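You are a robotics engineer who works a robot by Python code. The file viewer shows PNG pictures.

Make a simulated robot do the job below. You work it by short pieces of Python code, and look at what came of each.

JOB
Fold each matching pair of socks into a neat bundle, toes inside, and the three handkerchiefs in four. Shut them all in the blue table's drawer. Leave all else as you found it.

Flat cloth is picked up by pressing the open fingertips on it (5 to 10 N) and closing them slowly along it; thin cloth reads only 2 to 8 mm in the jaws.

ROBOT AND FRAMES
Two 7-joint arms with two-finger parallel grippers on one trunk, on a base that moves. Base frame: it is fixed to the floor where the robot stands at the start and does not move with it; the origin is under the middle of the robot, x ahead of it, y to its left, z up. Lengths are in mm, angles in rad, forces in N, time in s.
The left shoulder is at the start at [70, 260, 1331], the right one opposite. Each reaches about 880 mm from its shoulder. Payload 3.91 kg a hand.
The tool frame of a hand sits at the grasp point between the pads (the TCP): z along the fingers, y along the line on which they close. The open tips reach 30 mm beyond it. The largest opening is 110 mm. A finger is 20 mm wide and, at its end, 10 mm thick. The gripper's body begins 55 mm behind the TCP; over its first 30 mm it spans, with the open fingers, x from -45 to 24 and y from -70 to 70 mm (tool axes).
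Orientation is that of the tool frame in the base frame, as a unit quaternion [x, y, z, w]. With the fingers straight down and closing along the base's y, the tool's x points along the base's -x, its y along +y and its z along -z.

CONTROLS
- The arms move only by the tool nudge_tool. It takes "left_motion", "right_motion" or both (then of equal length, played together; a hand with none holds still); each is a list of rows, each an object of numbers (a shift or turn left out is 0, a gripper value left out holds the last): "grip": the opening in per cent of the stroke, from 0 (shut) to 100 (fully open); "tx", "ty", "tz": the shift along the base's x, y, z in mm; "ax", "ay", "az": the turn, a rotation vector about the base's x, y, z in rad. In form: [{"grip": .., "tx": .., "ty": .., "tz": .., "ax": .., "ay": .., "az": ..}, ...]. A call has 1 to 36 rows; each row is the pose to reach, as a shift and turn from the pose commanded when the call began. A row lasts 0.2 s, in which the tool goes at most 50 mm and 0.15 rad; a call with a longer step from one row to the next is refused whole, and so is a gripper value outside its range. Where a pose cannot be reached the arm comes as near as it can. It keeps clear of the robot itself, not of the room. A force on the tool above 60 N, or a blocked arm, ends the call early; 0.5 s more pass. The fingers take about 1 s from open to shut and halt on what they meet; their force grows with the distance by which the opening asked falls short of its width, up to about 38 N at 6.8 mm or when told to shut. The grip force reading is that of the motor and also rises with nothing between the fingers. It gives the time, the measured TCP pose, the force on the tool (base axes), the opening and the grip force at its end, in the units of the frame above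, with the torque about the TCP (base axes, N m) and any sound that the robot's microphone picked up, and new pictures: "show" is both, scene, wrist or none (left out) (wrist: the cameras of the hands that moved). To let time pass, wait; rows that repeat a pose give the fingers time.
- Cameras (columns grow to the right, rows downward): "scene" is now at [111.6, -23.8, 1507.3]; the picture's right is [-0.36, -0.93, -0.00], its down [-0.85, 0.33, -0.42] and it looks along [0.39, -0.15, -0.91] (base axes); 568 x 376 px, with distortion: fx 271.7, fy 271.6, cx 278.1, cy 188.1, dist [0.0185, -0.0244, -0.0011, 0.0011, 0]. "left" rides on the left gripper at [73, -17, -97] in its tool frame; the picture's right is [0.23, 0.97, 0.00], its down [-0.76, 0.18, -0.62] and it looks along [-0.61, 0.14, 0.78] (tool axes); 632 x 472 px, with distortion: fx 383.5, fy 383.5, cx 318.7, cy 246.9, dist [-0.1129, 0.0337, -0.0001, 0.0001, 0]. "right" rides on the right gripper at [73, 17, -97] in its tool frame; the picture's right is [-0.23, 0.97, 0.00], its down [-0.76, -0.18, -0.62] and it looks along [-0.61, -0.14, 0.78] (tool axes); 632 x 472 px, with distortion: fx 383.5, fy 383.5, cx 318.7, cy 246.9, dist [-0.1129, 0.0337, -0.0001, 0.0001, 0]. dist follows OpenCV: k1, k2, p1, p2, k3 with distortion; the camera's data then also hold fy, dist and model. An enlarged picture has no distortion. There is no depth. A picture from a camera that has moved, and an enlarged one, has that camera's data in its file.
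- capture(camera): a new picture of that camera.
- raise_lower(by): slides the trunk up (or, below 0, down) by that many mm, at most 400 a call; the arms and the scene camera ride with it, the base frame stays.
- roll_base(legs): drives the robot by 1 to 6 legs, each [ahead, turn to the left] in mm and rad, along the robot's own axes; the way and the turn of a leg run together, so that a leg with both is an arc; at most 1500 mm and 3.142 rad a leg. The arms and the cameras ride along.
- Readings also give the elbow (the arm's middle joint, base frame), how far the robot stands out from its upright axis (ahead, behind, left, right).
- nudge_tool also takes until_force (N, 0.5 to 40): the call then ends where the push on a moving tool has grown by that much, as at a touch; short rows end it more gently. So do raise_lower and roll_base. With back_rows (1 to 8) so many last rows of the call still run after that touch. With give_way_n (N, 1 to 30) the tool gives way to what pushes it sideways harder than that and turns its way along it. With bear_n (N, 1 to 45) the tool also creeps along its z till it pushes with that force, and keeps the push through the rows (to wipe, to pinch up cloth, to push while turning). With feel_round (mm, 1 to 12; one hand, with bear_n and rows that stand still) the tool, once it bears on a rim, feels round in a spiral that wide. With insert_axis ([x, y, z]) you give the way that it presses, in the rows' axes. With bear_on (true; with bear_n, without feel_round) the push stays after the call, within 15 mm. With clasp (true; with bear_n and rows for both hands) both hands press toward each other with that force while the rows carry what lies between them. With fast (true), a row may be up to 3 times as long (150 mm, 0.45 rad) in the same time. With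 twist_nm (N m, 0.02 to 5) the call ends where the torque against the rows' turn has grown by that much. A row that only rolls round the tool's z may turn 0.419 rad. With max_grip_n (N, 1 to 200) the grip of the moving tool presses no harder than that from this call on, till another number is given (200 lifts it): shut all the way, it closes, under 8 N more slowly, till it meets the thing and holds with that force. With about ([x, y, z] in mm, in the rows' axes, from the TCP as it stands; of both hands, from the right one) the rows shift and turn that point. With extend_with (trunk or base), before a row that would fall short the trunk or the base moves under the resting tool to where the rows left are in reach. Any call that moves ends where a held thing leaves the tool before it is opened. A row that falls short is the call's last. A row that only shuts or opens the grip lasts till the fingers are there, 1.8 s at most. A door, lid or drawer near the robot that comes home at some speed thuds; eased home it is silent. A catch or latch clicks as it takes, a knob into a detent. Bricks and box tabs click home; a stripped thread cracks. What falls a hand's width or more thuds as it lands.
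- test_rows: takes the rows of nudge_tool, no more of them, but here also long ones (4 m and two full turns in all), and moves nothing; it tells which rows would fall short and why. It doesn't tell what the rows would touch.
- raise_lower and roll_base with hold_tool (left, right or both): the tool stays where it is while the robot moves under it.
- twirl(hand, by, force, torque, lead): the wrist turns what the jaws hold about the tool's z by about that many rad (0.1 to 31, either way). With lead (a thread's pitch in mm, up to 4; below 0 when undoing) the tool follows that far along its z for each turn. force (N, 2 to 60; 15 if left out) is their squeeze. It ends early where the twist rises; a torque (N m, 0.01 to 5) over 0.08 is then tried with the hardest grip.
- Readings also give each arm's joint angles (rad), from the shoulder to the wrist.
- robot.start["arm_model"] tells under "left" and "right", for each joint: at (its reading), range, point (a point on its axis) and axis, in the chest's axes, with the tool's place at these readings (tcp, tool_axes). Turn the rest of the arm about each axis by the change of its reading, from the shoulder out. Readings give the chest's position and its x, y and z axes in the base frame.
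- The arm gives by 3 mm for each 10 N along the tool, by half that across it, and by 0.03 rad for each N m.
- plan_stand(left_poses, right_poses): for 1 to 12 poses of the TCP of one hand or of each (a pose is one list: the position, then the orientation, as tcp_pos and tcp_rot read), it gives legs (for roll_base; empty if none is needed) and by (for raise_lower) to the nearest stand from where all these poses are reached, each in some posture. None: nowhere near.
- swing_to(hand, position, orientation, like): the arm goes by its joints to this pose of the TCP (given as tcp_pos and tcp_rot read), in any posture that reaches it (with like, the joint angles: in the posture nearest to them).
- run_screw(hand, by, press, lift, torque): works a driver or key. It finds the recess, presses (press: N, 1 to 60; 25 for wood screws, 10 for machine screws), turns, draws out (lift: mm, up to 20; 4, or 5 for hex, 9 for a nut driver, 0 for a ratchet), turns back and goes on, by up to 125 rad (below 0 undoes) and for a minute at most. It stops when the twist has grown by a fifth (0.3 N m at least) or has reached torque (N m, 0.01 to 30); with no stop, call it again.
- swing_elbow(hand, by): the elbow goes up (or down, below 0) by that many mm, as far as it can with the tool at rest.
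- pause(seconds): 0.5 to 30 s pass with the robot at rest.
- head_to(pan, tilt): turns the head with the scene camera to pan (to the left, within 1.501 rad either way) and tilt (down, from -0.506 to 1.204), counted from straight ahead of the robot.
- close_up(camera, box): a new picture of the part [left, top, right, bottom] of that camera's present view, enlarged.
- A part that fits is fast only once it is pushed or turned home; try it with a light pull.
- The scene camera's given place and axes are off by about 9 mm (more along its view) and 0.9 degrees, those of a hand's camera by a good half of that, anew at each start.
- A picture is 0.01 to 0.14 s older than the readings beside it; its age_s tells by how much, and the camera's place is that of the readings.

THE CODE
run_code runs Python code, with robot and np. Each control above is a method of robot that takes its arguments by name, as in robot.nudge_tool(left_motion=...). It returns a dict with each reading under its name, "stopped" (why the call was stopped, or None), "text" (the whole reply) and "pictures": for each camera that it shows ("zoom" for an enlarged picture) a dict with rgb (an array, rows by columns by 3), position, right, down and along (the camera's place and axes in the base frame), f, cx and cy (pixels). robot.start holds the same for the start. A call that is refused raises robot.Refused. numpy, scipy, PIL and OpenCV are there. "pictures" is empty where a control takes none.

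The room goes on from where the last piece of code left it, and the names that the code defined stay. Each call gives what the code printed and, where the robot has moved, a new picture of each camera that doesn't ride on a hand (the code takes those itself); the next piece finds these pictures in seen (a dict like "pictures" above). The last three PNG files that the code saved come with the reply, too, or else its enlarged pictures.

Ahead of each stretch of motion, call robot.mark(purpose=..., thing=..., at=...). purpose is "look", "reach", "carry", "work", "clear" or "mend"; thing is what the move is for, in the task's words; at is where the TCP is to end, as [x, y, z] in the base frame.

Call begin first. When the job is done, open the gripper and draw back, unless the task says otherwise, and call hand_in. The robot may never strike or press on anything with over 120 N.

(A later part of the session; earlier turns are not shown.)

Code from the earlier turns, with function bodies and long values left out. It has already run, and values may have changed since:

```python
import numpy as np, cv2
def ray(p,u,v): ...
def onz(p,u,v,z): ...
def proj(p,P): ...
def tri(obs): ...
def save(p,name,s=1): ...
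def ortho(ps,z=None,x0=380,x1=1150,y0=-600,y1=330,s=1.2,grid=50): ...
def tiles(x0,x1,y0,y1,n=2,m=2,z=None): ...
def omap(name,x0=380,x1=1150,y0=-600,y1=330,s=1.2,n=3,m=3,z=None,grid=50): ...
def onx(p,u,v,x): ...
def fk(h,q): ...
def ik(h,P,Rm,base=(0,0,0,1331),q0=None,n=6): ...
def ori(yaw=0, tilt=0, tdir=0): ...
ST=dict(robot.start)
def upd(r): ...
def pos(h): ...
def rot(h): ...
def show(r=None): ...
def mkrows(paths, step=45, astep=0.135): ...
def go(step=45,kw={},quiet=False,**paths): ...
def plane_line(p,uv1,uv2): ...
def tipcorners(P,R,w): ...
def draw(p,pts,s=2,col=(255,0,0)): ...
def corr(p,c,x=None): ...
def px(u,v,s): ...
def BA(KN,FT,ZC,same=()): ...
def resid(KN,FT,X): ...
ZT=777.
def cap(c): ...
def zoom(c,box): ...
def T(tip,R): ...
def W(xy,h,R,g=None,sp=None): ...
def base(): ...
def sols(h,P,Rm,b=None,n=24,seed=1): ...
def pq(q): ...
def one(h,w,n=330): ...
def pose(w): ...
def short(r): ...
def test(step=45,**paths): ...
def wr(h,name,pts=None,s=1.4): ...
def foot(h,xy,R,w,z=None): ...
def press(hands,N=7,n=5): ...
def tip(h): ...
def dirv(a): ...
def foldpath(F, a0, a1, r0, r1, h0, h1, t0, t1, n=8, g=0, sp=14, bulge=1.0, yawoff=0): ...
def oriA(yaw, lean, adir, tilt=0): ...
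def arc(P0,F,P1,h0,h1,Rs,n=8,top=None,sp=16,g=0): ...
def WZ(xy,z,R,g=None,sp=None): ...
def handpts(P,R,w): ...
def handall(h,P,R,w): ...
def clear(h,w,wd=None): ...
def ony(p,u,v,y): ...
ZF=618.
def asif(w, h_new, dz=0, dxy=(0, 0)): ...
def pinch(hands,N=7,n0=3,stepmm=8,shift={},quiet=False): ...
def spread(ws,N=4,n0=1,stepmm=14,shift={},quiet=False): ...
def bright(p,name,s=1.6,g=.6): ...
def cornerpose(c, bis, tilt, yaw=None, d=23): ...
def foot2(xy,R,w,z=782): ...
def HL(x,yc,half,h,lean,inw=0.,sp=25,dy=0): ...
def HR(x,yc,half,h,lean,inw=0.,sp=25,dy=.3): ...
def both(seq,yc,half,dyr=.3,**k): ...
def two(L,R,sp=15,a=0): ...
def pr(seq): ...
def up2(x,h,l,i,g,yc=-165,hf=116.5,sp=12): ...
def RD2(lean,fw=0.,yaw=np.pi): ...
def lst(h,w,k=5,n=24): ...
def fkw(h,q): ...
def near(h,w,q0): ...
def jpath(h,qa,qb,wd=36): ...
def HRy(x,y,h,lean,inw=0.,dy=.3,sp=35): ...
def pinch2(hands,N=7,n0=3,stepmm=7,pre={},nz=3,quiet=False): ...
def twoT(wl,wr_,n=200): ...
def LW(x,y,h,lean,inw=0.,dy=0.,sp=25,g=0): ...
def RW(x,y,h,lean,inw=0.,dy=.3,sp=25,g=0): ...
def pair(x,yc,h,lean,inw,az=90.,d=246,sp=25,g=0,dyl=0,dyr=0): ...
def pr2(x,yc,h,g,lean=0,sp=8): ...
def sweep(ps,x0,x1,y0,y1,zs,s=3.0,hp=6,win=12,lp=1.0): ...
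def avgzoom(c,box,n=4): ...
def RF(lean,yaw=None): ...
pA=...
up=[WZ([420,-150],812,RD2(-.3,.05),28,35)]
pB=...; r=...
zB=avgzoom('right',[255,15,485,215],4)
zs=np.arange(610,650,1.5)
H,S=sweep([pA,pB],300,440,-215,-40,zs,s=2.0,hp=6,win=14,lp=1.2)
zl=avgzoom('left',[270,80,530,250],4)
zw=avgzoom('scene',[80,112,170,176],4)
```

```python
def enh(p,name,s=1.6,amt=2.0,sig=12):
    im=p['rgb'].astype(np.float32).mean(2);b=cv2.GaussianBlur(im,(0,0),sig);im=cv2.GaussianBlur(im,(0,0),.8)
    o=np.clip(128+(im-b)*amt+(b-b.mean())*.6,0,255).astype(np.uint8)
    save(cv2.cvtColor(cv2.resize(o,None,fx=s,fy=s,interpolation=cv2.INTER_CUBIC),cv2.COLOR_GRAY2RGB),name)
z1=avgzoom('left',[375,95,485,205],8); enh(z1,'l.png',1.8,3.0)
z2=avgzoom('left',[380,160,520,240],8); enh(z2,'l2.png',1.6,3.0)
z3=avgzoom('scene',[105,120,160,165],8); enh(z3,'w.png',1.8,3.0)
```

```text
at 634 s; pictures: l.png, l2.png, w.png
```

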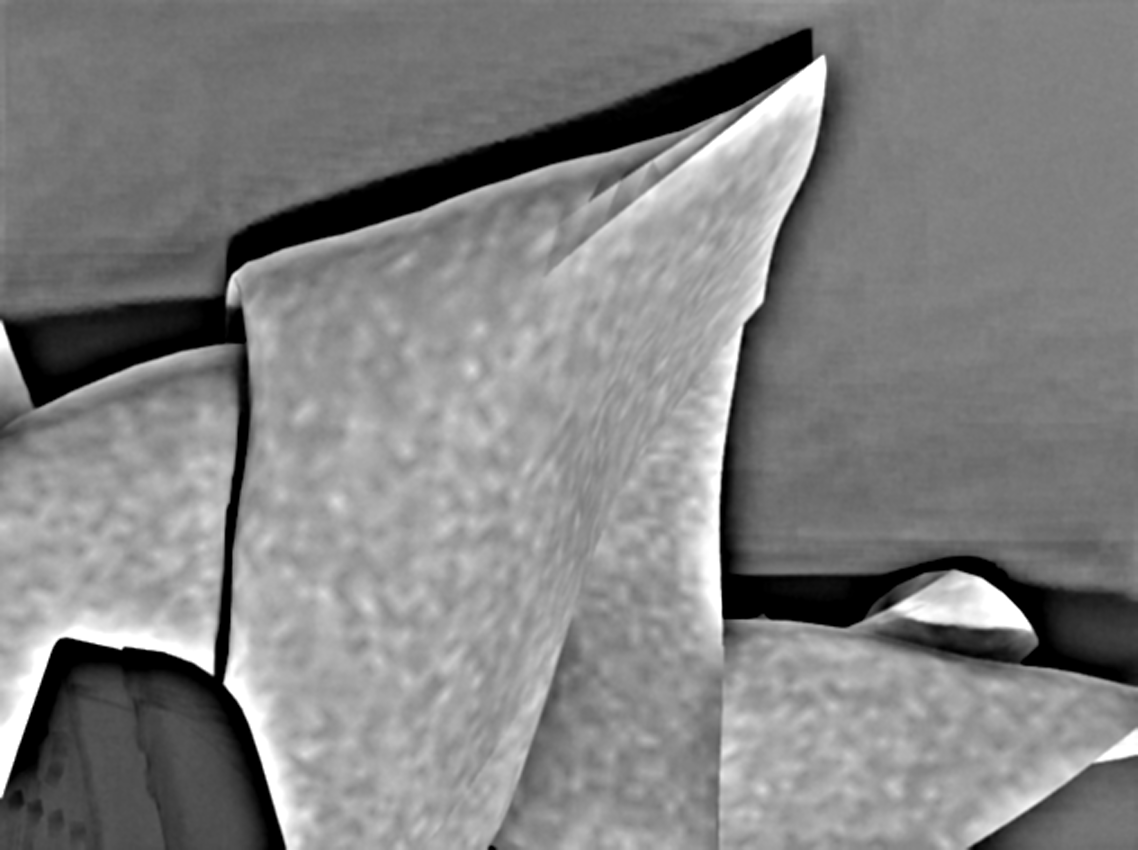

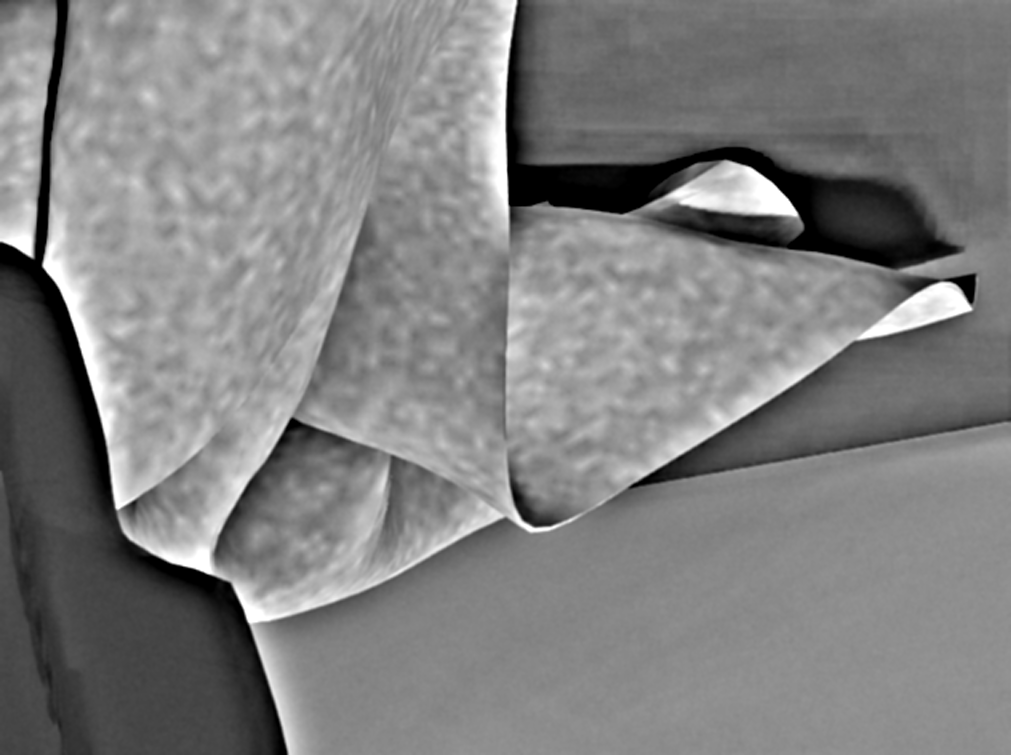

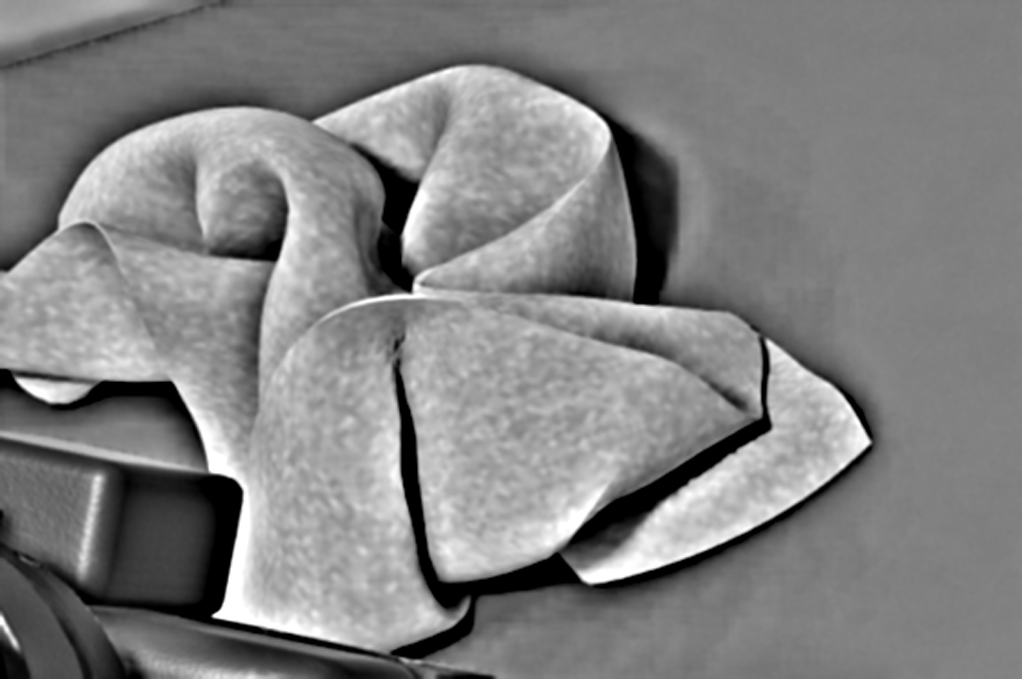

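```python
zw0=zw
P={'W1':((703,328),(58,351)),'flap l':((538,411),(302,257)),'over':((639,316),(143,380)),'pleat':((449,411),(417,268)),'W3':((122,249),(879,451)),'arch':((247,200),(660,562))}
for k,(a,b) in P.items(): print(k,tri([(zw0,*px(*a,1.5)),(zl,*px(*b,1.5))]))
for hh in (780,785,790,800): print(hh,'W2 wrist',onz(zl,*px(692,133,1.5),hh).round(1),'W1',onz(zl,*px(58,351,1.5),hh).round(1))
for t,yw in [(.5,0),(.5,-.4),(.6,-.6),(.5,-.8)]:
    print(t,yw,one('left',W([908,26],8,ori(yw,t,yw)),120),'|',one('left',W([790,-85],8,ori(yw,t,yw)),120))
print('R',one('right',W([915,22],8,oriA(np.pi/2+.5,.8,.5,0)),300))
```

```text
W1 (array([906.89,  10.96, 778.16]), [0.3, 0.3])
flap l (array([895.3 ,  72.58, 778.92]), [0.4, 0.4])
over (array([914.29,  29.06, 786.41]), [0.2, 0.2])
pleat (array([897.17,  96.64, 789.54]), [1.2, 1.2])
W3 (array([1011.11,  191.58,  791.7 ]), [0.9, 0.9])
arch (array([984.6 , 134.36, 823.31]), [0.7, 0.7])
780 W2 wrist [889.4 150.3 780. ] W1 [904.1  12.1 780. ]
785 W2 wrist [883.5 149.5 785. ] W1 [897.8  15.1 785. ]
790 W2 wrist [877.6 148.8 790. ] W1 [891.5  18.1 790. ]
800 W2 wrist [865.7 147.3 800. ] W1 [878.8  24.2 800. ]
0.5 0 every row is in reach | every row is in reach
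0.5 -0.4 every row is in reach | every row is in reach
0.6 -0.6 left hand would fall short: row 1 (row 1: the arm would meet the robot's body; short by 154.0 mm and 0.175 rad; another  | left hand would fall short: row 1 (row 1: the arm would meet the robot's body; short by 176.0 mm and 0.175 rad; another 
0.5 -0.8 left hand would fall short: row 1 (row 1: the arm would meet the robot's body; short by 155.0 mm and 0.262 rad; another  | left hand would fall short: row 1 (row 1: the arm would meet the robot's body; short by 172.0 mm and 0.262 rad; another 
R right hand would fall short: row 1 (row 1: the arm would meet the robot's body; short by 59.0 mm and 0.14 rad; the last pose is in reach with the trunk moved by -250.0 mm; )
at 634 s; pictures: scene
```

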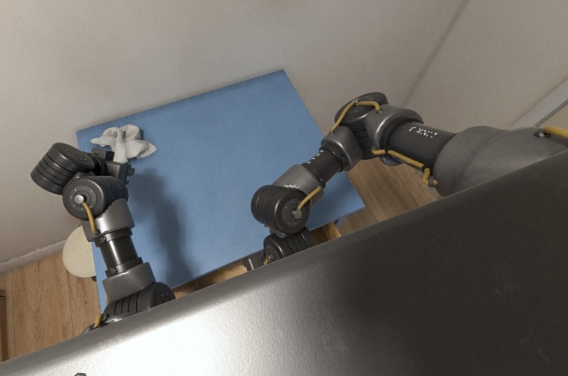

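```python
Rl=ori(-.4,.5,-.4)
Lp=[W([850,50],75,ori(-.5,.5,-.4),12),W([895,27],35,Rl,0),W([907,22],14,Rl,0,12)]
Rp=[W([500,-215],120,RD2(-.3,.1,np.pi-.3),30),W([570,-280],120,oriA(np.pi/2+.75,.3,0,.1),34),W([600,-300],118,oriA(np.pi/2+.55,.35,0,.1),34)]
r=test(left=Lp,right=Rp)
if 'every row' in r['text']:
    robot.mark(purpose='reach',thing='white handkerchief (flat corner)',at=[894,28,815])
    r=go(left=Lp,right=Rp)
    pl=cap('left');bright(pl,'l.png',1.4,1.1)
    zw=avgzoom('scene',[80,112,190,190],2); bright(zw,'w.png',1.4,1.1)
```

```text
11 rows: every row is in reach
left [894.3  27.8 817.5] z [0.44, -0.18, -0.88] y [0.39, 0.92, 0.01] F [-0.6 -0.6  0.4] w 0.0 gf 29.6 q [0.55, -0.17, 0.19, 1.01, 0.06, -1.08, -0.53]
right [ 591.4 -302.1  923.1] z [0.29, 0.08, -0.95] y [-0.8, -0.52, -0.29] F [ 0.6 -0.2 -0.1] w 33.7 gf 0.1 q [1.4, 0.41, -2.01, 2.21, -1.19, -0.73, 1.12]
base [202.8, -124.4, -0.052] chest [201.7, -128.0, 1330.0] t 637.3
at 637 s; pictures: scene, l.png, w.png
```

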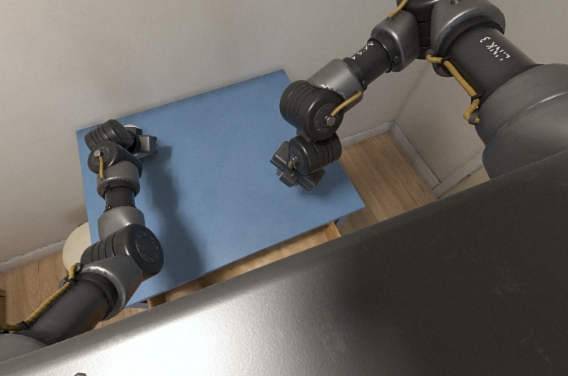

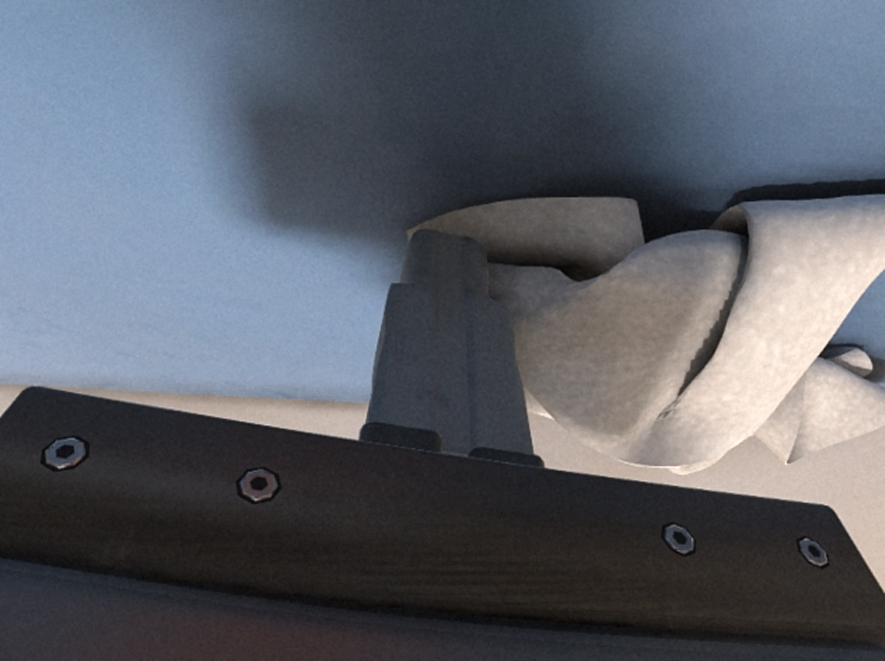

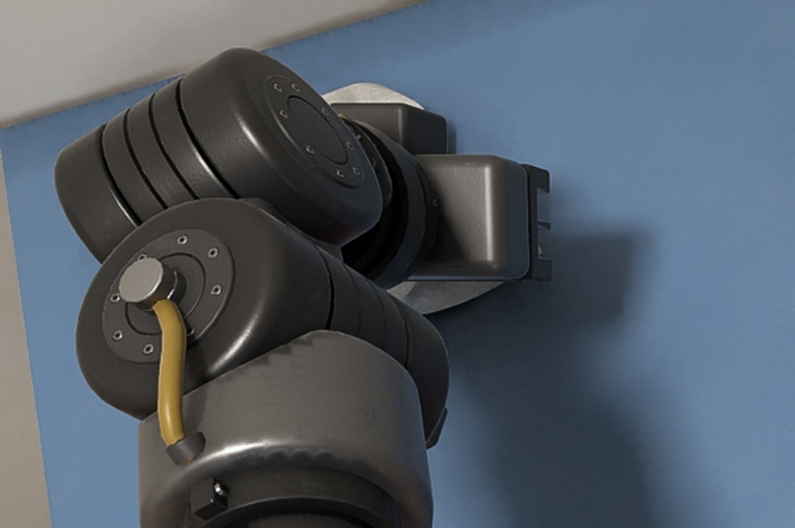

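```python
robot.mark(purpose='carry',thing='white handkerchief (slide it within reach of both hands)',at=[765,-85,812])
rows=[dict(tx=0.,ty=3.,grip=0)]*3
n=9
for i in range(1,n+1):
    a=(1-np.cos(np.pi*i/n))/2
    rows.append(dict(tx=float(-135*a),ty=float(3-115*a),grip=0))
r=upd(robot.nudge_tool(left_motion=rows,bear_n=3));show(r);print(tip('left'))
pl=cap('left');bright(pl,'l.png',1.4,1.1)
```

```text
STOPPED stopped in row 9 (left hand): the arm was blocked (arm near the robot's body); the commanded pose is now the measured one
left [844.  -15.8 811.2] z [0.43, -0.18, -0.88] y [0.39, 0.92, 0.0] F [-0.5 -0.5  0.4] w 0.0 gf 29.8 q [0.39, -0.19, 0.02, 1.22, 0.08, -1.14, -0.41]
right [ 592.2 -302.   922.4] z [0.29, 0.08, -0.95] y [-0.8, -0.52, -0.29] F [ 0.7 -0.2 -0.1] w 33.7 gf 0.1 q [1.4, 0.41, -2.01, 2.21, -1.19, -0.74, 1.12]
base [202.8, -124.4, -0.052] chest [203.4, -127.8, 1330.8] t 639.5
[857.04 -21.18 784.72]
at 640 s; pictures: scene, l.png
```

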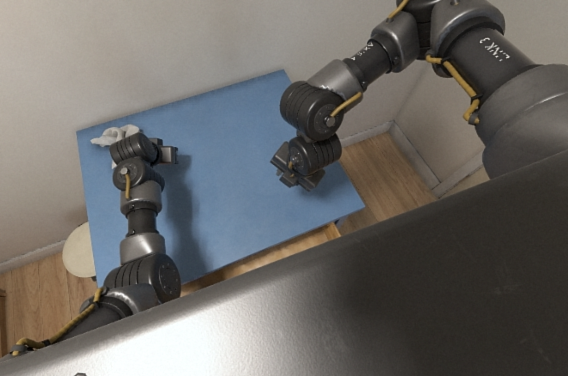

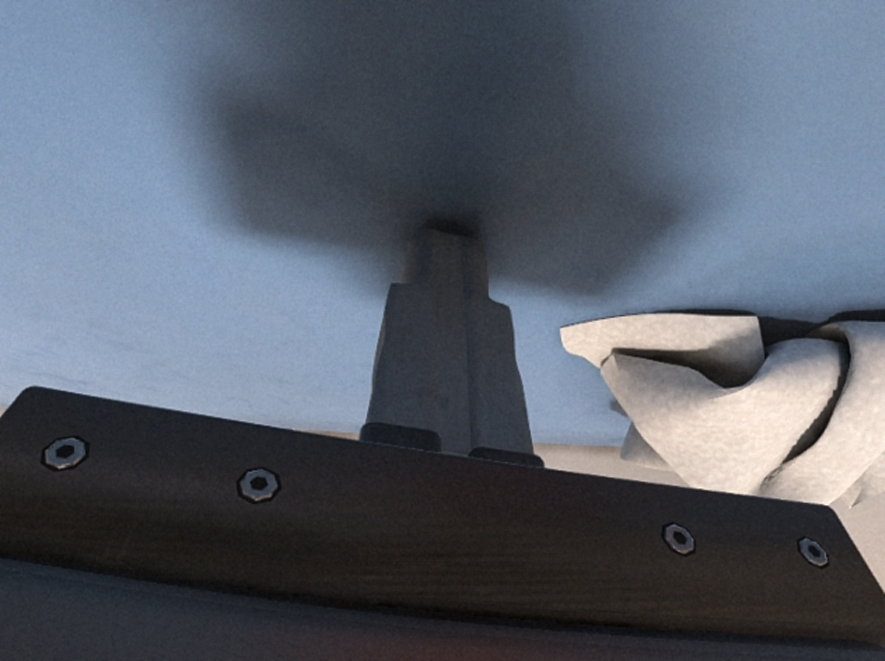

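```python
robot.mark(purpose='mend',thing='white handkerchief (fingertips missed it; touch down again)',at=[896,31,812])
Lp=[W([880,3],20,Rl,0,25),W([909,25],13,Rl,0,20)]
r=test(left=Lp)
r=go(left=Lp,quiet=True)
r=upd(robot.nudge_tool(left_motion=[dict(tz=-3.*i,grip=0) for i in range(1,6)],until_force=3));show(r);print(tip('left'))
pl=cap('left');bright(pl,'l.png',1.4,1.1)
t0=tip('left');hh=t0[2]-ZT
sl=[W([890,10],hh-1,Rl,0,12),W([790,-70],hh-1,Rl,0,22),W([775,-82],hh-1,Rl,0,10)]
r=test(left=sl)
print('R',[one('right',W([785,-80],8,oriA(np.pi/2+a,l,0,i)),60) for a,l,i in [(.3,.0,.4),(.5,0,.5),(.8,0,.5),(0,0,.4)]])
```

```text
4 rows: every row is in reach
STOPPED stopped in row 4 (left hand): the force on the tool changed by as much as was asked; the commanded pose now lies on the row's line, as far along as the tool got
left [895.4  30.7 812.3] z [0.45, -0.18, -0.88] y [0.39, 0.92, 0.01] F [-0.6 -0.5  1. ] w 0.0 gf 29.1 q [0.55, -0.14, 0.16, 0.99, -0.03, -1.06, -0.44]
right [ 591. -302.  923.] z [0.29, 0.08, -0.95] y [-0.8, -0.52, -0.29] F [ 0.5 -0.5  0. ] w 33.7 gf 0.0 q [1.4, 0.41, -2.01, 2.21, -1.19, -0.74, 1.12]
base [202.8, -124.4, -0.052] chest [201.5, -128.0, 1330.9] t 642.2
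[908.78  25.27 786.  ]
11 rows: every row is in reach
R ['right hand would fall short: row 1 (row 1: joint 2, 3 at its', 'right hand would fall short: row 1 (row 1: joint 3 at its en', 'right hand would fall short: row 1 (row 1: joint 3 at its en', 'every row is in reach']
at 642 s; pictures: scene, l.png
```

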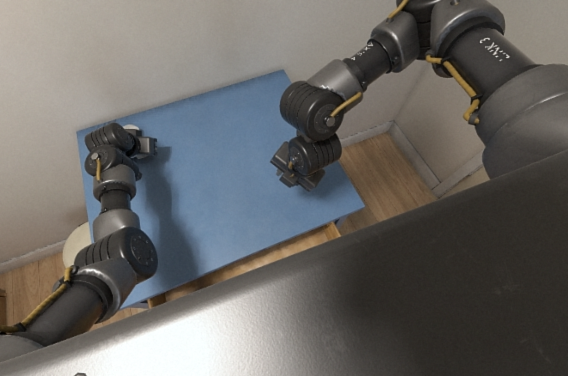

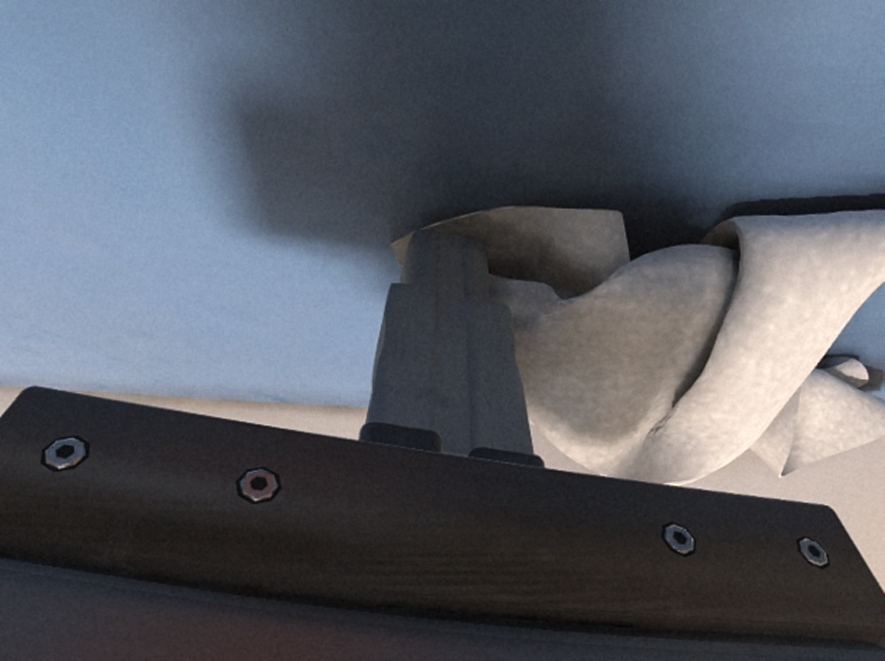

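```python
sl=[W([909,25],6,Rl,0,12),W([893,13],6,Rl,0,10),W([850,-18],6,Rl,0,20)]
robot.mark(purpose='carry',thing='white handkerchief (slide it within reach of both hands)',at=[745,-75,810])
sl2=[W([775,-70],6,Rl,0,22),W([760,-80],6,Rl,0,10)]
r=test(left=sl+sl2)
r=go(left=sl)
pl=cap('left');bright(pl,'l.png',1.4,1.1)
```

```text
13 rows: every row is in reach
left [837.  -12.1 812.1] z [0.45, -0.19, -0.87] y [0.39, 0.92, 0.0] F [0.1 0.1 6.6] w 0.0 gf 28.8 q [0.36, -0.17, 0.01, 1.25, 0.0, -1.14, -0.34]
right [ 590.6 -301.9  923.2] z [0.29, 0.08, -0.95] y [-0.8, -0.52, -0.29] F [1.  0.  0.1] w 33.7 gf 0.1 q [1.4, 0.41, -2.01, 2.21, -1.19, -0.74, 1.12]
base [202.8, -124.4, -0.052] chest [201.0, -127.7, 1330.7] t 643.8
at 644 s; pictures: scene, l.png
```

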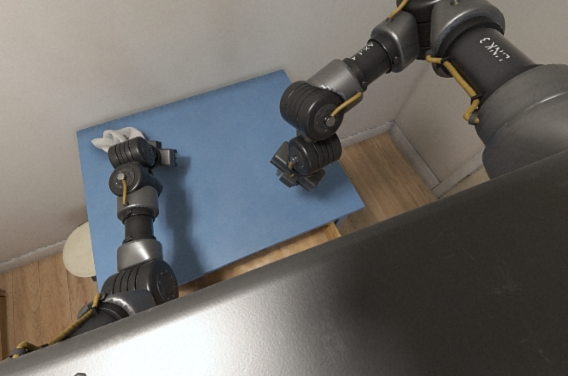

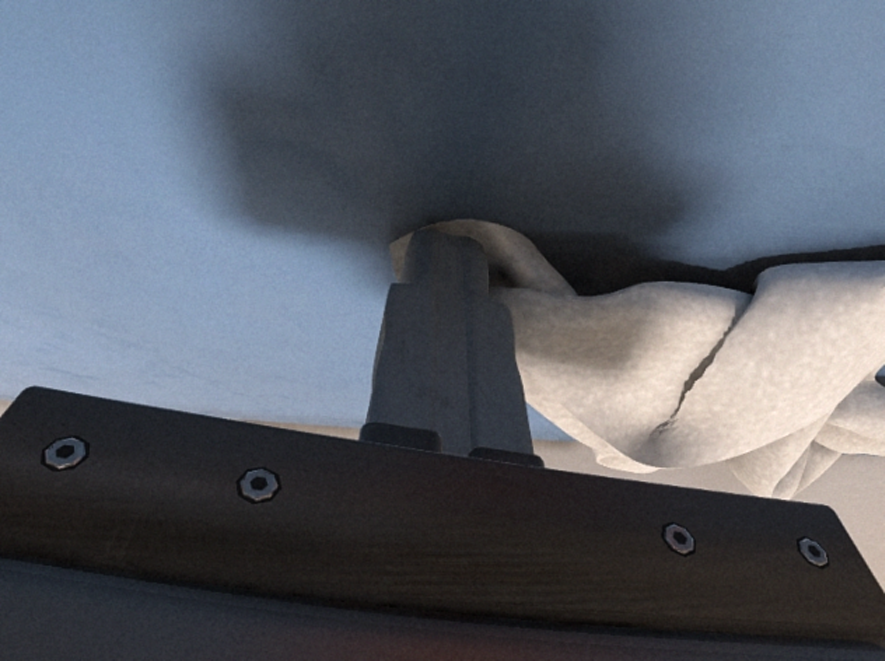

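```python
sl2=[W([765,-72],6,Rl,0,22),W([748,-82],6,Rl,0,10)]
off=[W([742,-80],35,Rl,0,16),W([680,30],85,ori(-.85,.45,-.25),28,40),W([660,75],100,ori(-1.15,.45,-.2),34,40)]
r=test(left=sl2+off)
if 'every row' in r['text']:
    r=go(left=sl2,quiet=True);print(ST['left_force'] if 'left_force' in ST else '')
    pl0=cap('left')
    robot.mark(purpose='reach',thing='white handkerchief (second corner)',at=[650,78,905])
    r=go(left=off)
    pl=cap('left');bright(pl,'l.png',1.4,1.1)
    zw=avgzoom('scene',[110,130,220,210],4); bright(zw,'w.png',1.5,1.2)
```

```text
16 rows: every row is in reach

left [646.3  77.2 898.2] z [0.42, -0.07, -0.91] y [0.84, 0.42, 0.35] F [-0.6 -0.5  0.1] w 35.0 gf 0.0 q [-0.09, -0.08, 0.01, 2.15, -0.11, -1.63, -1.02]
right [ 591.2 -301.9  923. ] z [0.29, 0.08, -0.95] y [-0.8, -0.52, -0.29] F [ 0.8 -0.5  0.1] w 33.7 gf 0.1 q [1.4, 0.41, -2.01, 2.21, -1.19, -0.74, 1.12]
base [202.8, -124.4, -0.052] chest [201.8, -127.8, 1330.8] t 648.3
at 648 s; pictures: scene, l.png, w.png
```

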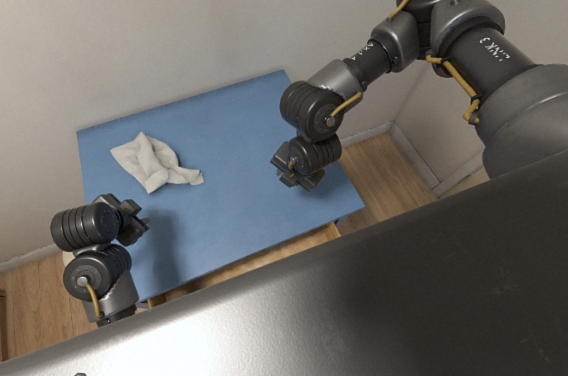

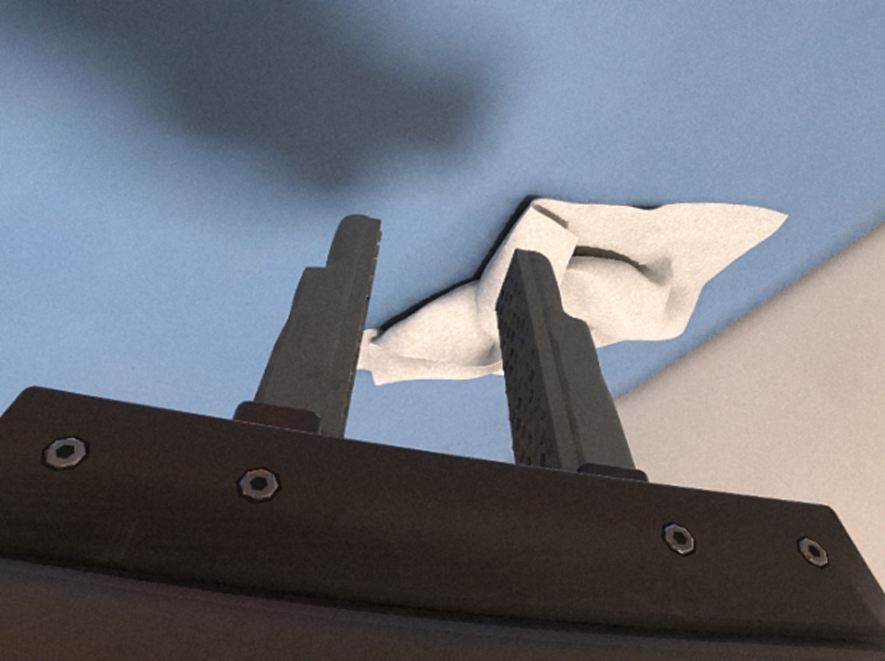

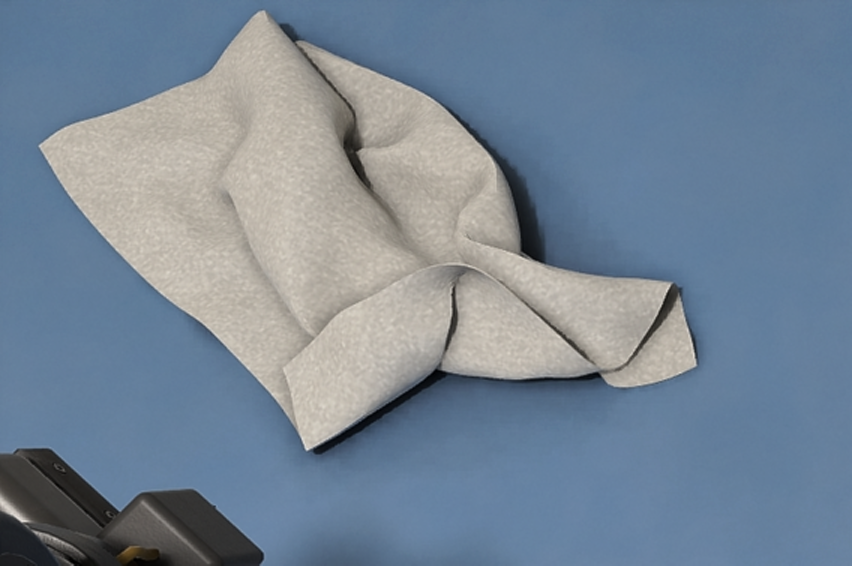

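```python
save(ortho([zw],785,700,1000,-110,200,3.0,25),'o.png')
zl=avgzoom('left',[250,120,580,290],4); bright(zl,'l.png',1.6,1.8)
for k,a in dict(W3=(40,147),fold=(305,450),W2=(283,368),arch=(460,265),e1=(600,372),e2=(672,283),W1=(696,365),f=(612,386),far=(263,10)).items(): print(k,onz(zw,*px(*a,1.5),783).round())
```

```text
W3 [955. 145. 783.]
fold [760.  67. 783.]
W2 [801.  68. 783.]
arch [821. -13. 783.]
e1 [747. -55. 783.]
e2 [777. -95. 783.]
W1 [734. -93. 783.]
f [739. -57. 783.]
far [991.  39. 783.]
at 648 s; pictures: o.png, l.png
```

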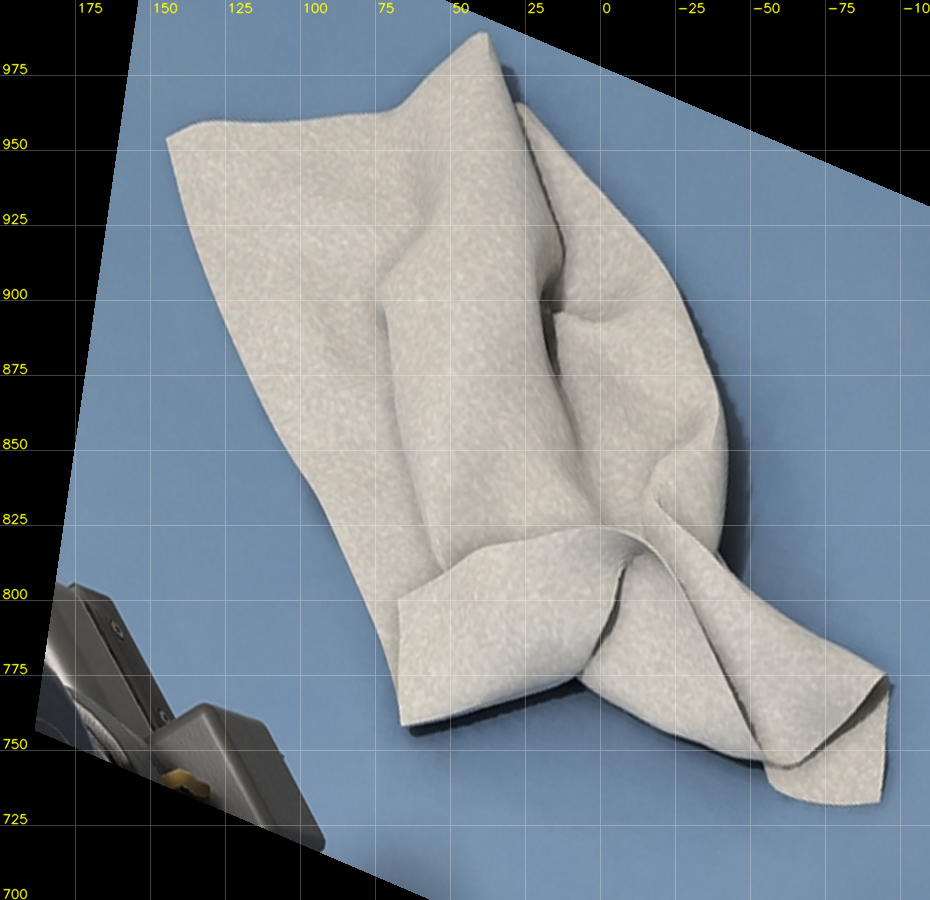

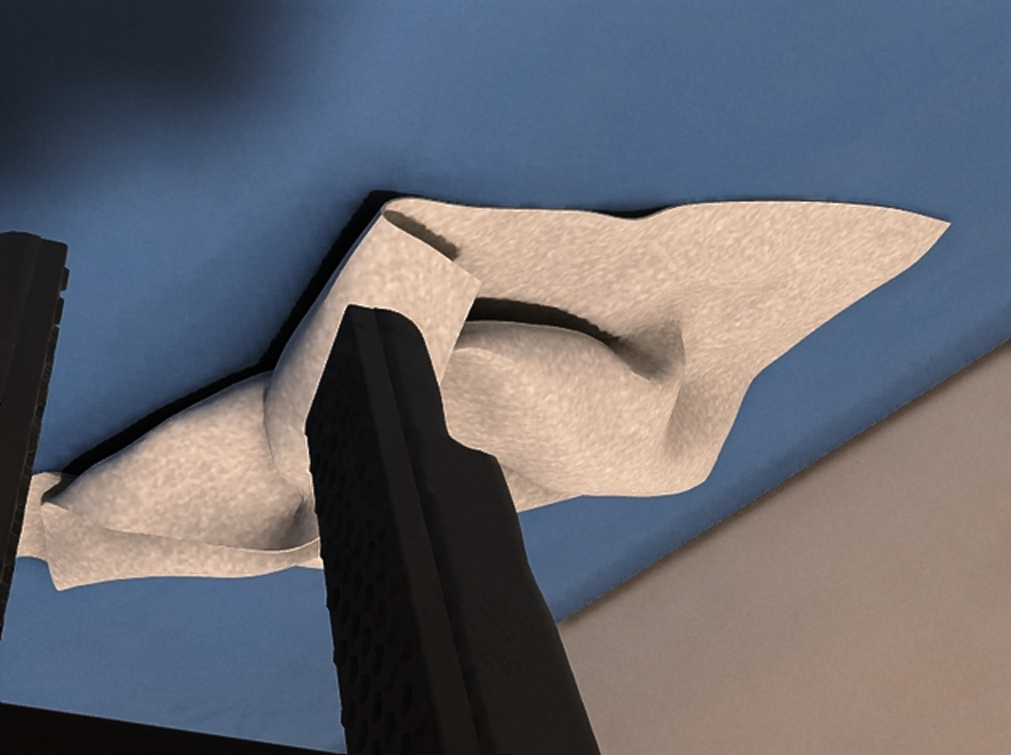

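```python
P={'W2':((283,368),(478,280)),'fold':((305,450),(384,213)),'e2':((672,283),(57,589)),'e1':((600,372),(44,504)),'pl':((441,370),(272,372)),'W3':((40,147),(950,224))}
for k,(a,b) in P.items(): print(k,tri([(zw,*px(*a,1.5)),(zl,*px(*b,1.6))]))
for yw,t in [(np.pi/2,.2),(1.2,.3),(.9,.3),(.64,.3),(.64,.15),(.3,.3)]:
    Rp=[W([660,-200],85,ori((yw+2.1)/2,.3,.9),30),W([725,-105],45,ori(yw,t,yw),28),W([745,-82],6,ori(yw,t,yw),28)]
    Lp=[W([720,70],70,oriA(-1.3,.25,0,.05),32),W([780,55],45,oriA(-np.pi/2+.1,0.03,0,.05),30),W([780,55],8,oriA(-np.pi/2+.1,0.0,0,.05),30)]
    print(yw,t);r=test(left=Lp,right=Rp)
```

```text
W2 (array([794.17,  64.66, 793.56]), [0.1, 0.1])
fold (array([757.14,  66.04, 788.11]), [0.5, 0.5])
e2 (array([772.56, -95.24, 788.97]), [0.2, 0.2])
e1 (array([742.25, -55.69, 789.51]), [0.8, 0.8])
pl (array([776.49,   7.78, 781.51]), [1.2, 1.2])
W3 (array([958.25, 146.6 , 778.64]), [0.2, 0.2])
1.5707963267948966 0.2
8 rows: every row is in reach
1.2 0.3
11 rows: every row is in reach
0.9 0.3
13 rows: every row is in reach
0.64 0.3
15 rows: every row is in reach
0.64 0.15
15 rows: every row is in reach
0.3 0.3
17 rows: every row is in reach
at 648 s; pictures: scene
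```

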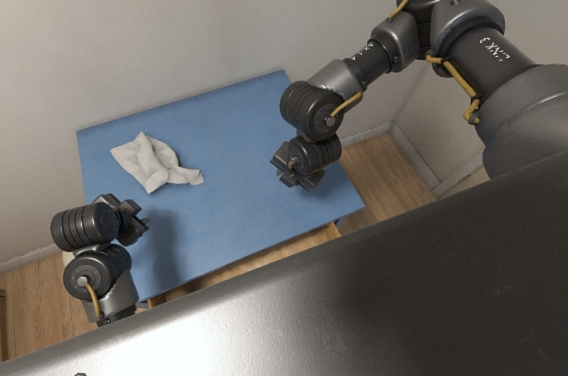

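```python
RRw=ori(.72,0.0,.72);RLw=oriA(-np.pi/2+.05,0.0,0,.05)
Rp=[W([660,-200],85,ori(1.4,.2,.9),28),W([738,-90],40,ori(.72,.05,.72),23)]
Lp=[W([720,70],75,oriA(-1.3,.25,0,.05),45),W([778,61],42,RLw,54)]
r=test(left=Lp+[W([778,61],9,RLw,54)],right=Rp+[W([746,-84],5,RRw,23)])
if 'every row' in r['text']:
    robot.mark(purpose='reach',thing='white handkerchief (two adjacent corners)',at=[746,-84,812])
    r=go(left=Lp,right=Rp)
    pl=cap('left');bright(pl,'l.png',1.4,1.1)
    prr=cap('right');bright(prr,'r.png',1.4,1.1)
```

```text
13 rows: right hand would fall short: row 13 (row 13: joint 2 at its end; short by 20.0 mm and 0.035 rad; the last pose is in reach with the trunk moved by -50.0 mm; )
at 648 s; pictures: scene
```

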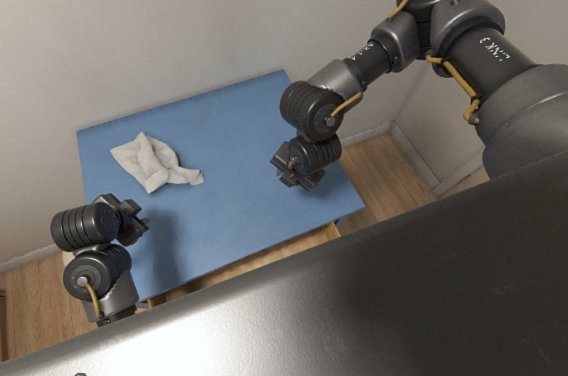

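```python
print(robot.start['text'][:2500])
print([k for k in robot.start.keys()])
for t in (.04,.08,.12):
    Rp2=[W([660,-200],85,ori(1.4,.2,.9),28),W([738,-90],40,ori(.72,t+.03,.72),23),W([746,-84],15,ori(.72,t,.72),23,12),W([746,-84],4,ori(.72,t,.72),23,6)]
    print(t);r=test(right=Rp2)
```

```text
t: 0.0
left_tcp_pos: [601.2, 136.9, 895.9]
left_tcp_rot: [0.0, 1.0, 0.0, 0.0]
left_ft_force: [0.0, 0.0, 0.0]
left_ft_torque: [0.0, 0.0, 0.0]
left_grip_width: 110.0
left_gripper_force: 0.0
left_joint angles: [0.585, -0.124, -0.208, 1.239, 0.049, -1.834, 0.192]
left_elbow: [302.0, 207.0, 1035.0]
right_tcp_pos: [363.4, -277.9, 791.2]
right_tcp_rot: [0.001, 1.0, 0.0, -0.001]
right_ft_force: [0.0, 0.0, 0.0]
right_ft_torque: [0.0, 0.0, 0.0]
right_grip_width: 110.0
right_gripper_force: 0.1
right_joint angles: [0.712, 0.735, -1.333, 1.805, -1.312, -0.675, 2.471]
right_elbow: [272.0, -492.0, 1108.0]
trunk travel left (down, up): [-841.0, 99.0]
robot x, y, heading: [-0.7, 1.1, -0.004]
stands out: [650.0, 280.0, 320.0, 570.0]
chest position: [0.2, -0.2, 1330.7]
chest axes: [[1.0, 0.0, -0.0002], [0.0, 1.0, 0.0001], [0.0002, -0.0001, 1.0]]
head pan, tilt: [-0.367, 1.14]
['stopped', 'text', 't', 'left_tcp_pos', 'left_tcp_rot', 'left_ft_force', 'left_ft_torque', 'left_grip_width', 'left_gripper_force', 'left_joint angles', 'left_elbow', 'right_tcp_pos', 'right_tcp_rot', 'right_ft_force', 'right_ft_torque', 'right_grip_width', 'right_gripper_force', 'right_joint angles', 'right_elbow', 'trunk travel left (down, up)', 'robot x, y, heading', 'stands out', 'chest position', 'chest axes', 'head pan, tilt', 'pictures', 'arm_model']
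0.04
17 rows: every row is in reach
0.08
17 rows: every row is in reach
0.12
17 rows: every row is in reach
at 648 s; pictures: scene
```

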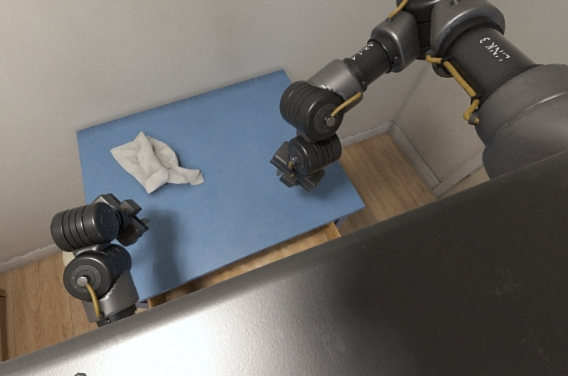

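```python
RRw=ori(.72,0.03,.72)
Rp=[W([660,-200],85,ori(1.4,.2,.9),28),W([738,-90],36,ori(.72,.07,.72),23)]
Lp=[W([720,70],75,oriA(-1.3,.25,0,.05),45),W([778,61],42,RLw,54)]
r=test(left=Lp,right=Rp)
if 'every row' in r['text']:
    robot.mark(purpose='reach',thing='white handkerchief (two adjacent corners)',at=[746,-84,812])
    r=go(left=Lp,right=Rp)
    pl=cap('left');bright(pl,'l.png',1.4,1.1)
    prr=cap('right');bright(prr,'r.png',1.4,1.1)
```

```text
12 rows: every row is in reach
left [777.9  62.8 849. ] z [0.01, -0.05, -1.0] y [1.0, 0.05, 0.01] F [-0.6 -0.8  0.4] w 52.5 gf 0.1 q [0.43, -0.08, 0.07, 1.36, -0.21, -1.78, -1.29]
right [736.7 -90.6 843. ] z [0.05, 0.05, -1.0] y [-0.66, 0.75, 0.0] F [ 0.8 -0.2 -0.4] w 24.7 gf 0.1 q [1.18, -0.26, -1.77, 0.73, -1.16, -0.2, 1.78]
base [202.8, -124.4, -0.052] chest [201.5, -128.1, 1331.0] t 651.9
at 652 s; pictures: scene, l.png, r.png
```

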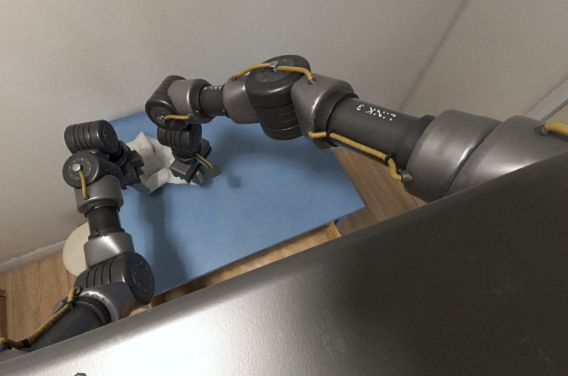

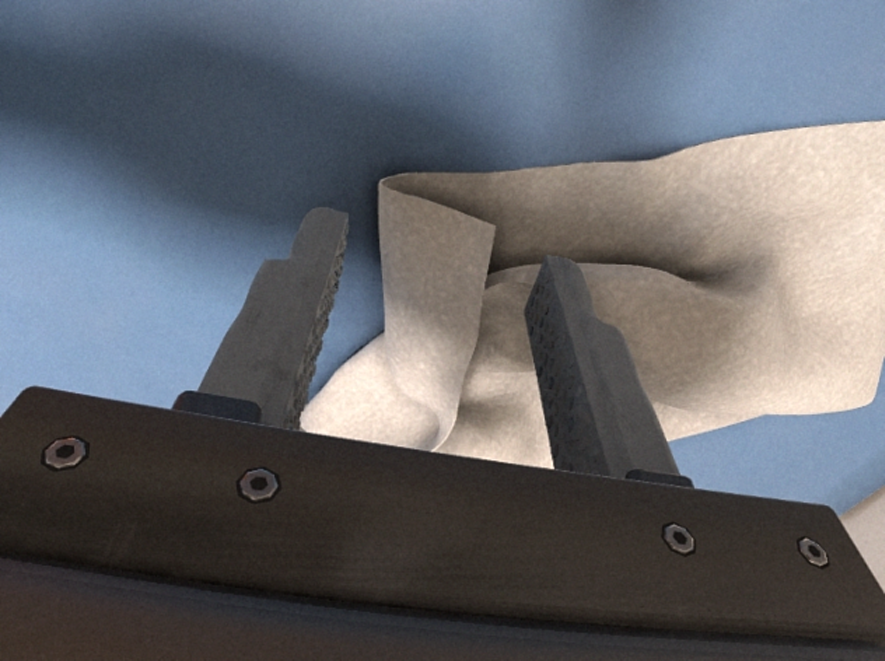

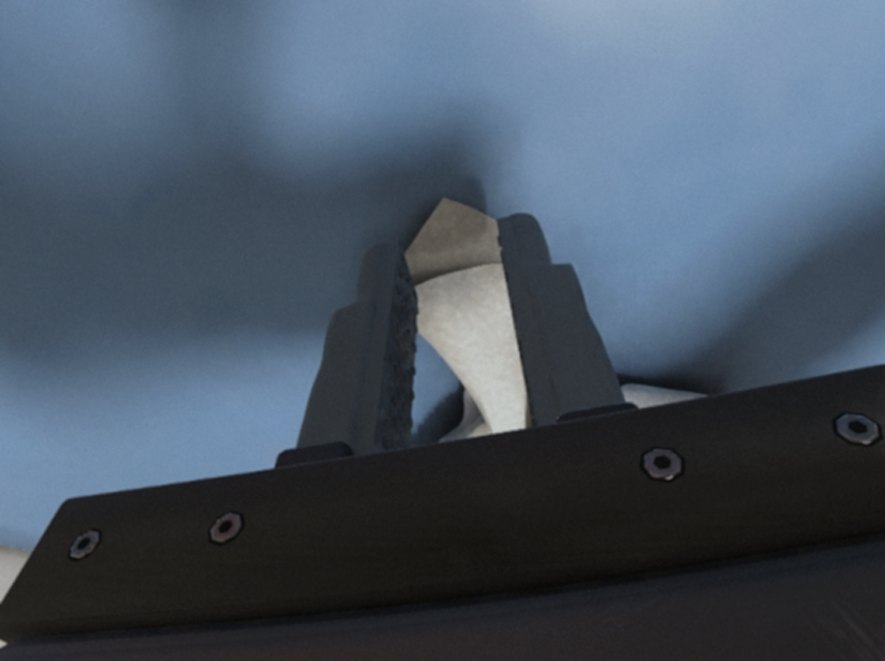

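```python
print('W2',tri([(pl,*px(495,227,1.4)),(zl,*px(478,280,1.6)),(zw,*px(283,368,1.5))]))
print('fold',tri([(pl,*px(379,184,1.4)),(zl,*px(384,213,1.6)),(zw,*px(305,450,1.5))]))
for uv in [(487,280),(478,330),(462,400)]: print('flap edge',[onz(pl,*px(*uv,1.4),zz_).round() for zz_ in (795,802)])
for uv in [(490,279),(540,265),(620,265)]: print('hump',[onz(pl,*px(*uv,1.4),zz_).round() for zz_ in (785,792)])
print('W1',onz(prr,*px(444,197,1.4),780.5).round(1),onz(prr,*px(405,252,1.4),780.5).round(1),onz(prr,*px(497,220,1.4),780.5).round(1))
for uv in [(418,285),(460,270),(500,264)]: print('top edge',onz(prr,*px(*uv,1.4),790).round(1))
```

```text
W2 (array([794.19,  64.43, 793.81]), [0.5, 0.4, 0.3])
fold (array([756.77,  65.85, 788.67]), [0.4, 0.6, 0.4])
flap edge [array([798.,  45., 795.]), array([796.,  49., 802.])]
flap edge [array([802.,  24., 795.]), array([800.,  29., 802.])]
flap edge [array([808., -13., 795.]), array([805.,  -6., 802.])]
hump [array([802.,  39., 785.]), array([800.,  44., 792.])]
hump [array([817.,  50., 785.]), array([814.,  54., 792.])]
hump [array([844.,  58., 785.]), array([840.,  62., 792.])]
W1 [737.2 -93.1 780.5] [761.  -95.1 780.5] [736.4 -74.2 780.5]
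top edge [764.9 -88.2 790. ]
top edge [753.4 -78.8 790. ]
top edge [745.4 -68.6 790. ]
at 652 s; pictures: none, as the robot has not moved
```

```python
Rp=[W([743,-88],14,RRw,22,12),W([744,-87],8,RRw,22,8),W([748.5,-83.5],6,RRw,22,6)]
Lp=[W([776,62],20,RLw,48,12),W([776,62],11,RLw,48,8),W([776,62],8.5,RLw,48,6)]
r=test(left=Lp,right=Rp)
if 'every row' in r['text']:
    r=go(left=Lp,right=Rp)
    print(tip('left'),tip('right'))
    pl=cap('left');bright(pl,'l.png',1.4,.9)
    prr=cap('right');bright(prr,'r.png',1.4,.9)
```

```text
6 rows: right hand would fall short: row 6 (row 6: the arm would meet the robot's body; short by 3.0 mm and 0.0 rad; the last pose is in reach with the trunk moved by -50.0 mm; )
at 652 s; pictures: scene
```

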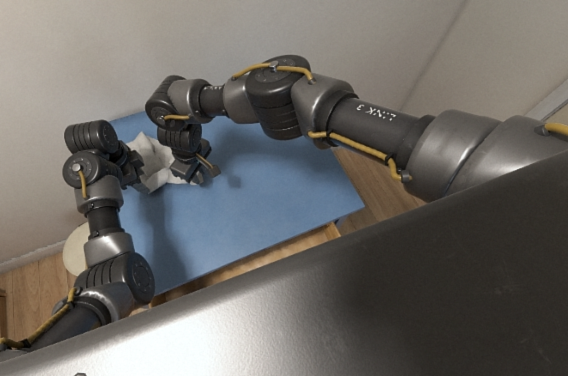

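```python
r=upd(robot.raise_lower(by=-24));show(r)
Rp=[W([744,-87],8,RRw,22,8),W([748.5,-83.5],6,RRw,22,4)]
Lp=[W([776,62],11,RLw,48,8),W([776,62],8.5,RLw,48,6)]
r=test(left=Lp+[Lp[-1]],right=Rp+[W([748.5,-83.5],0,RRw,22,4)])
if 'every row' in r['text']:
    r=go(left=Lp,right=Rp)
    print(tip('left'),tip('right'))
    pl=cap('left');bright(pl,'l.png',1.4,.9)
    prr=cap('right');bright(prr,'r.png',1.4,.9)
```

```text
left [777.8  62.9 825.5] z [0.01, -0.05, -1.0] y [1.0, 0.06, 0.01] F [-0.7 -0.6  0.3] w 52.5 gf 0.0 q [0.43, -0.07, 0.05, 1.36, -0.17, -1.78, -1.31]
right [736.8 -91.2 819.3] z [0.05, 0.05, -1.0] y [-0.66, 0.75, 0.0] F [ 0.7 -0.3 -0.3] w 24.7 gf 0.1 q [1.19, -0.26, -1.78, 0.73, -1.15, -0.18, 1.79]
base [202.8, -124.4, -0.052] chest [201.0, -127.9, 1307.5] t 653.0
6 rows: every row is in reach
left [775.5  62.5 814.8] z [0.0, -0.05, -1.0] y [1.0, 0.05, -0.0] F [-0.5 -0.5  0.1] w 47.4 gf 0.1 q [0.43, -0.07, 0.05, 1.34, -0.18, -1.76, -1.31]
right [747.3 -84.5 812.5] z [0.03, 0.02, -1.0] y [-0.66, 0.76, -0.0] F [ 0.7 -0.1 -0.2] w 21.8 gf 0.0 q [0.88, -0.31, -0.69, 0.52, -1.05, -1.17, 0.94]
base [202.8, -124.4, -0.052] chest [201.6, -127.9, 1306.3] t 656.5
[775.53  61.06 784.83] [748.08 -84.02 782.51]
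at 656 s; pictures: scene, l.png, r.png
```

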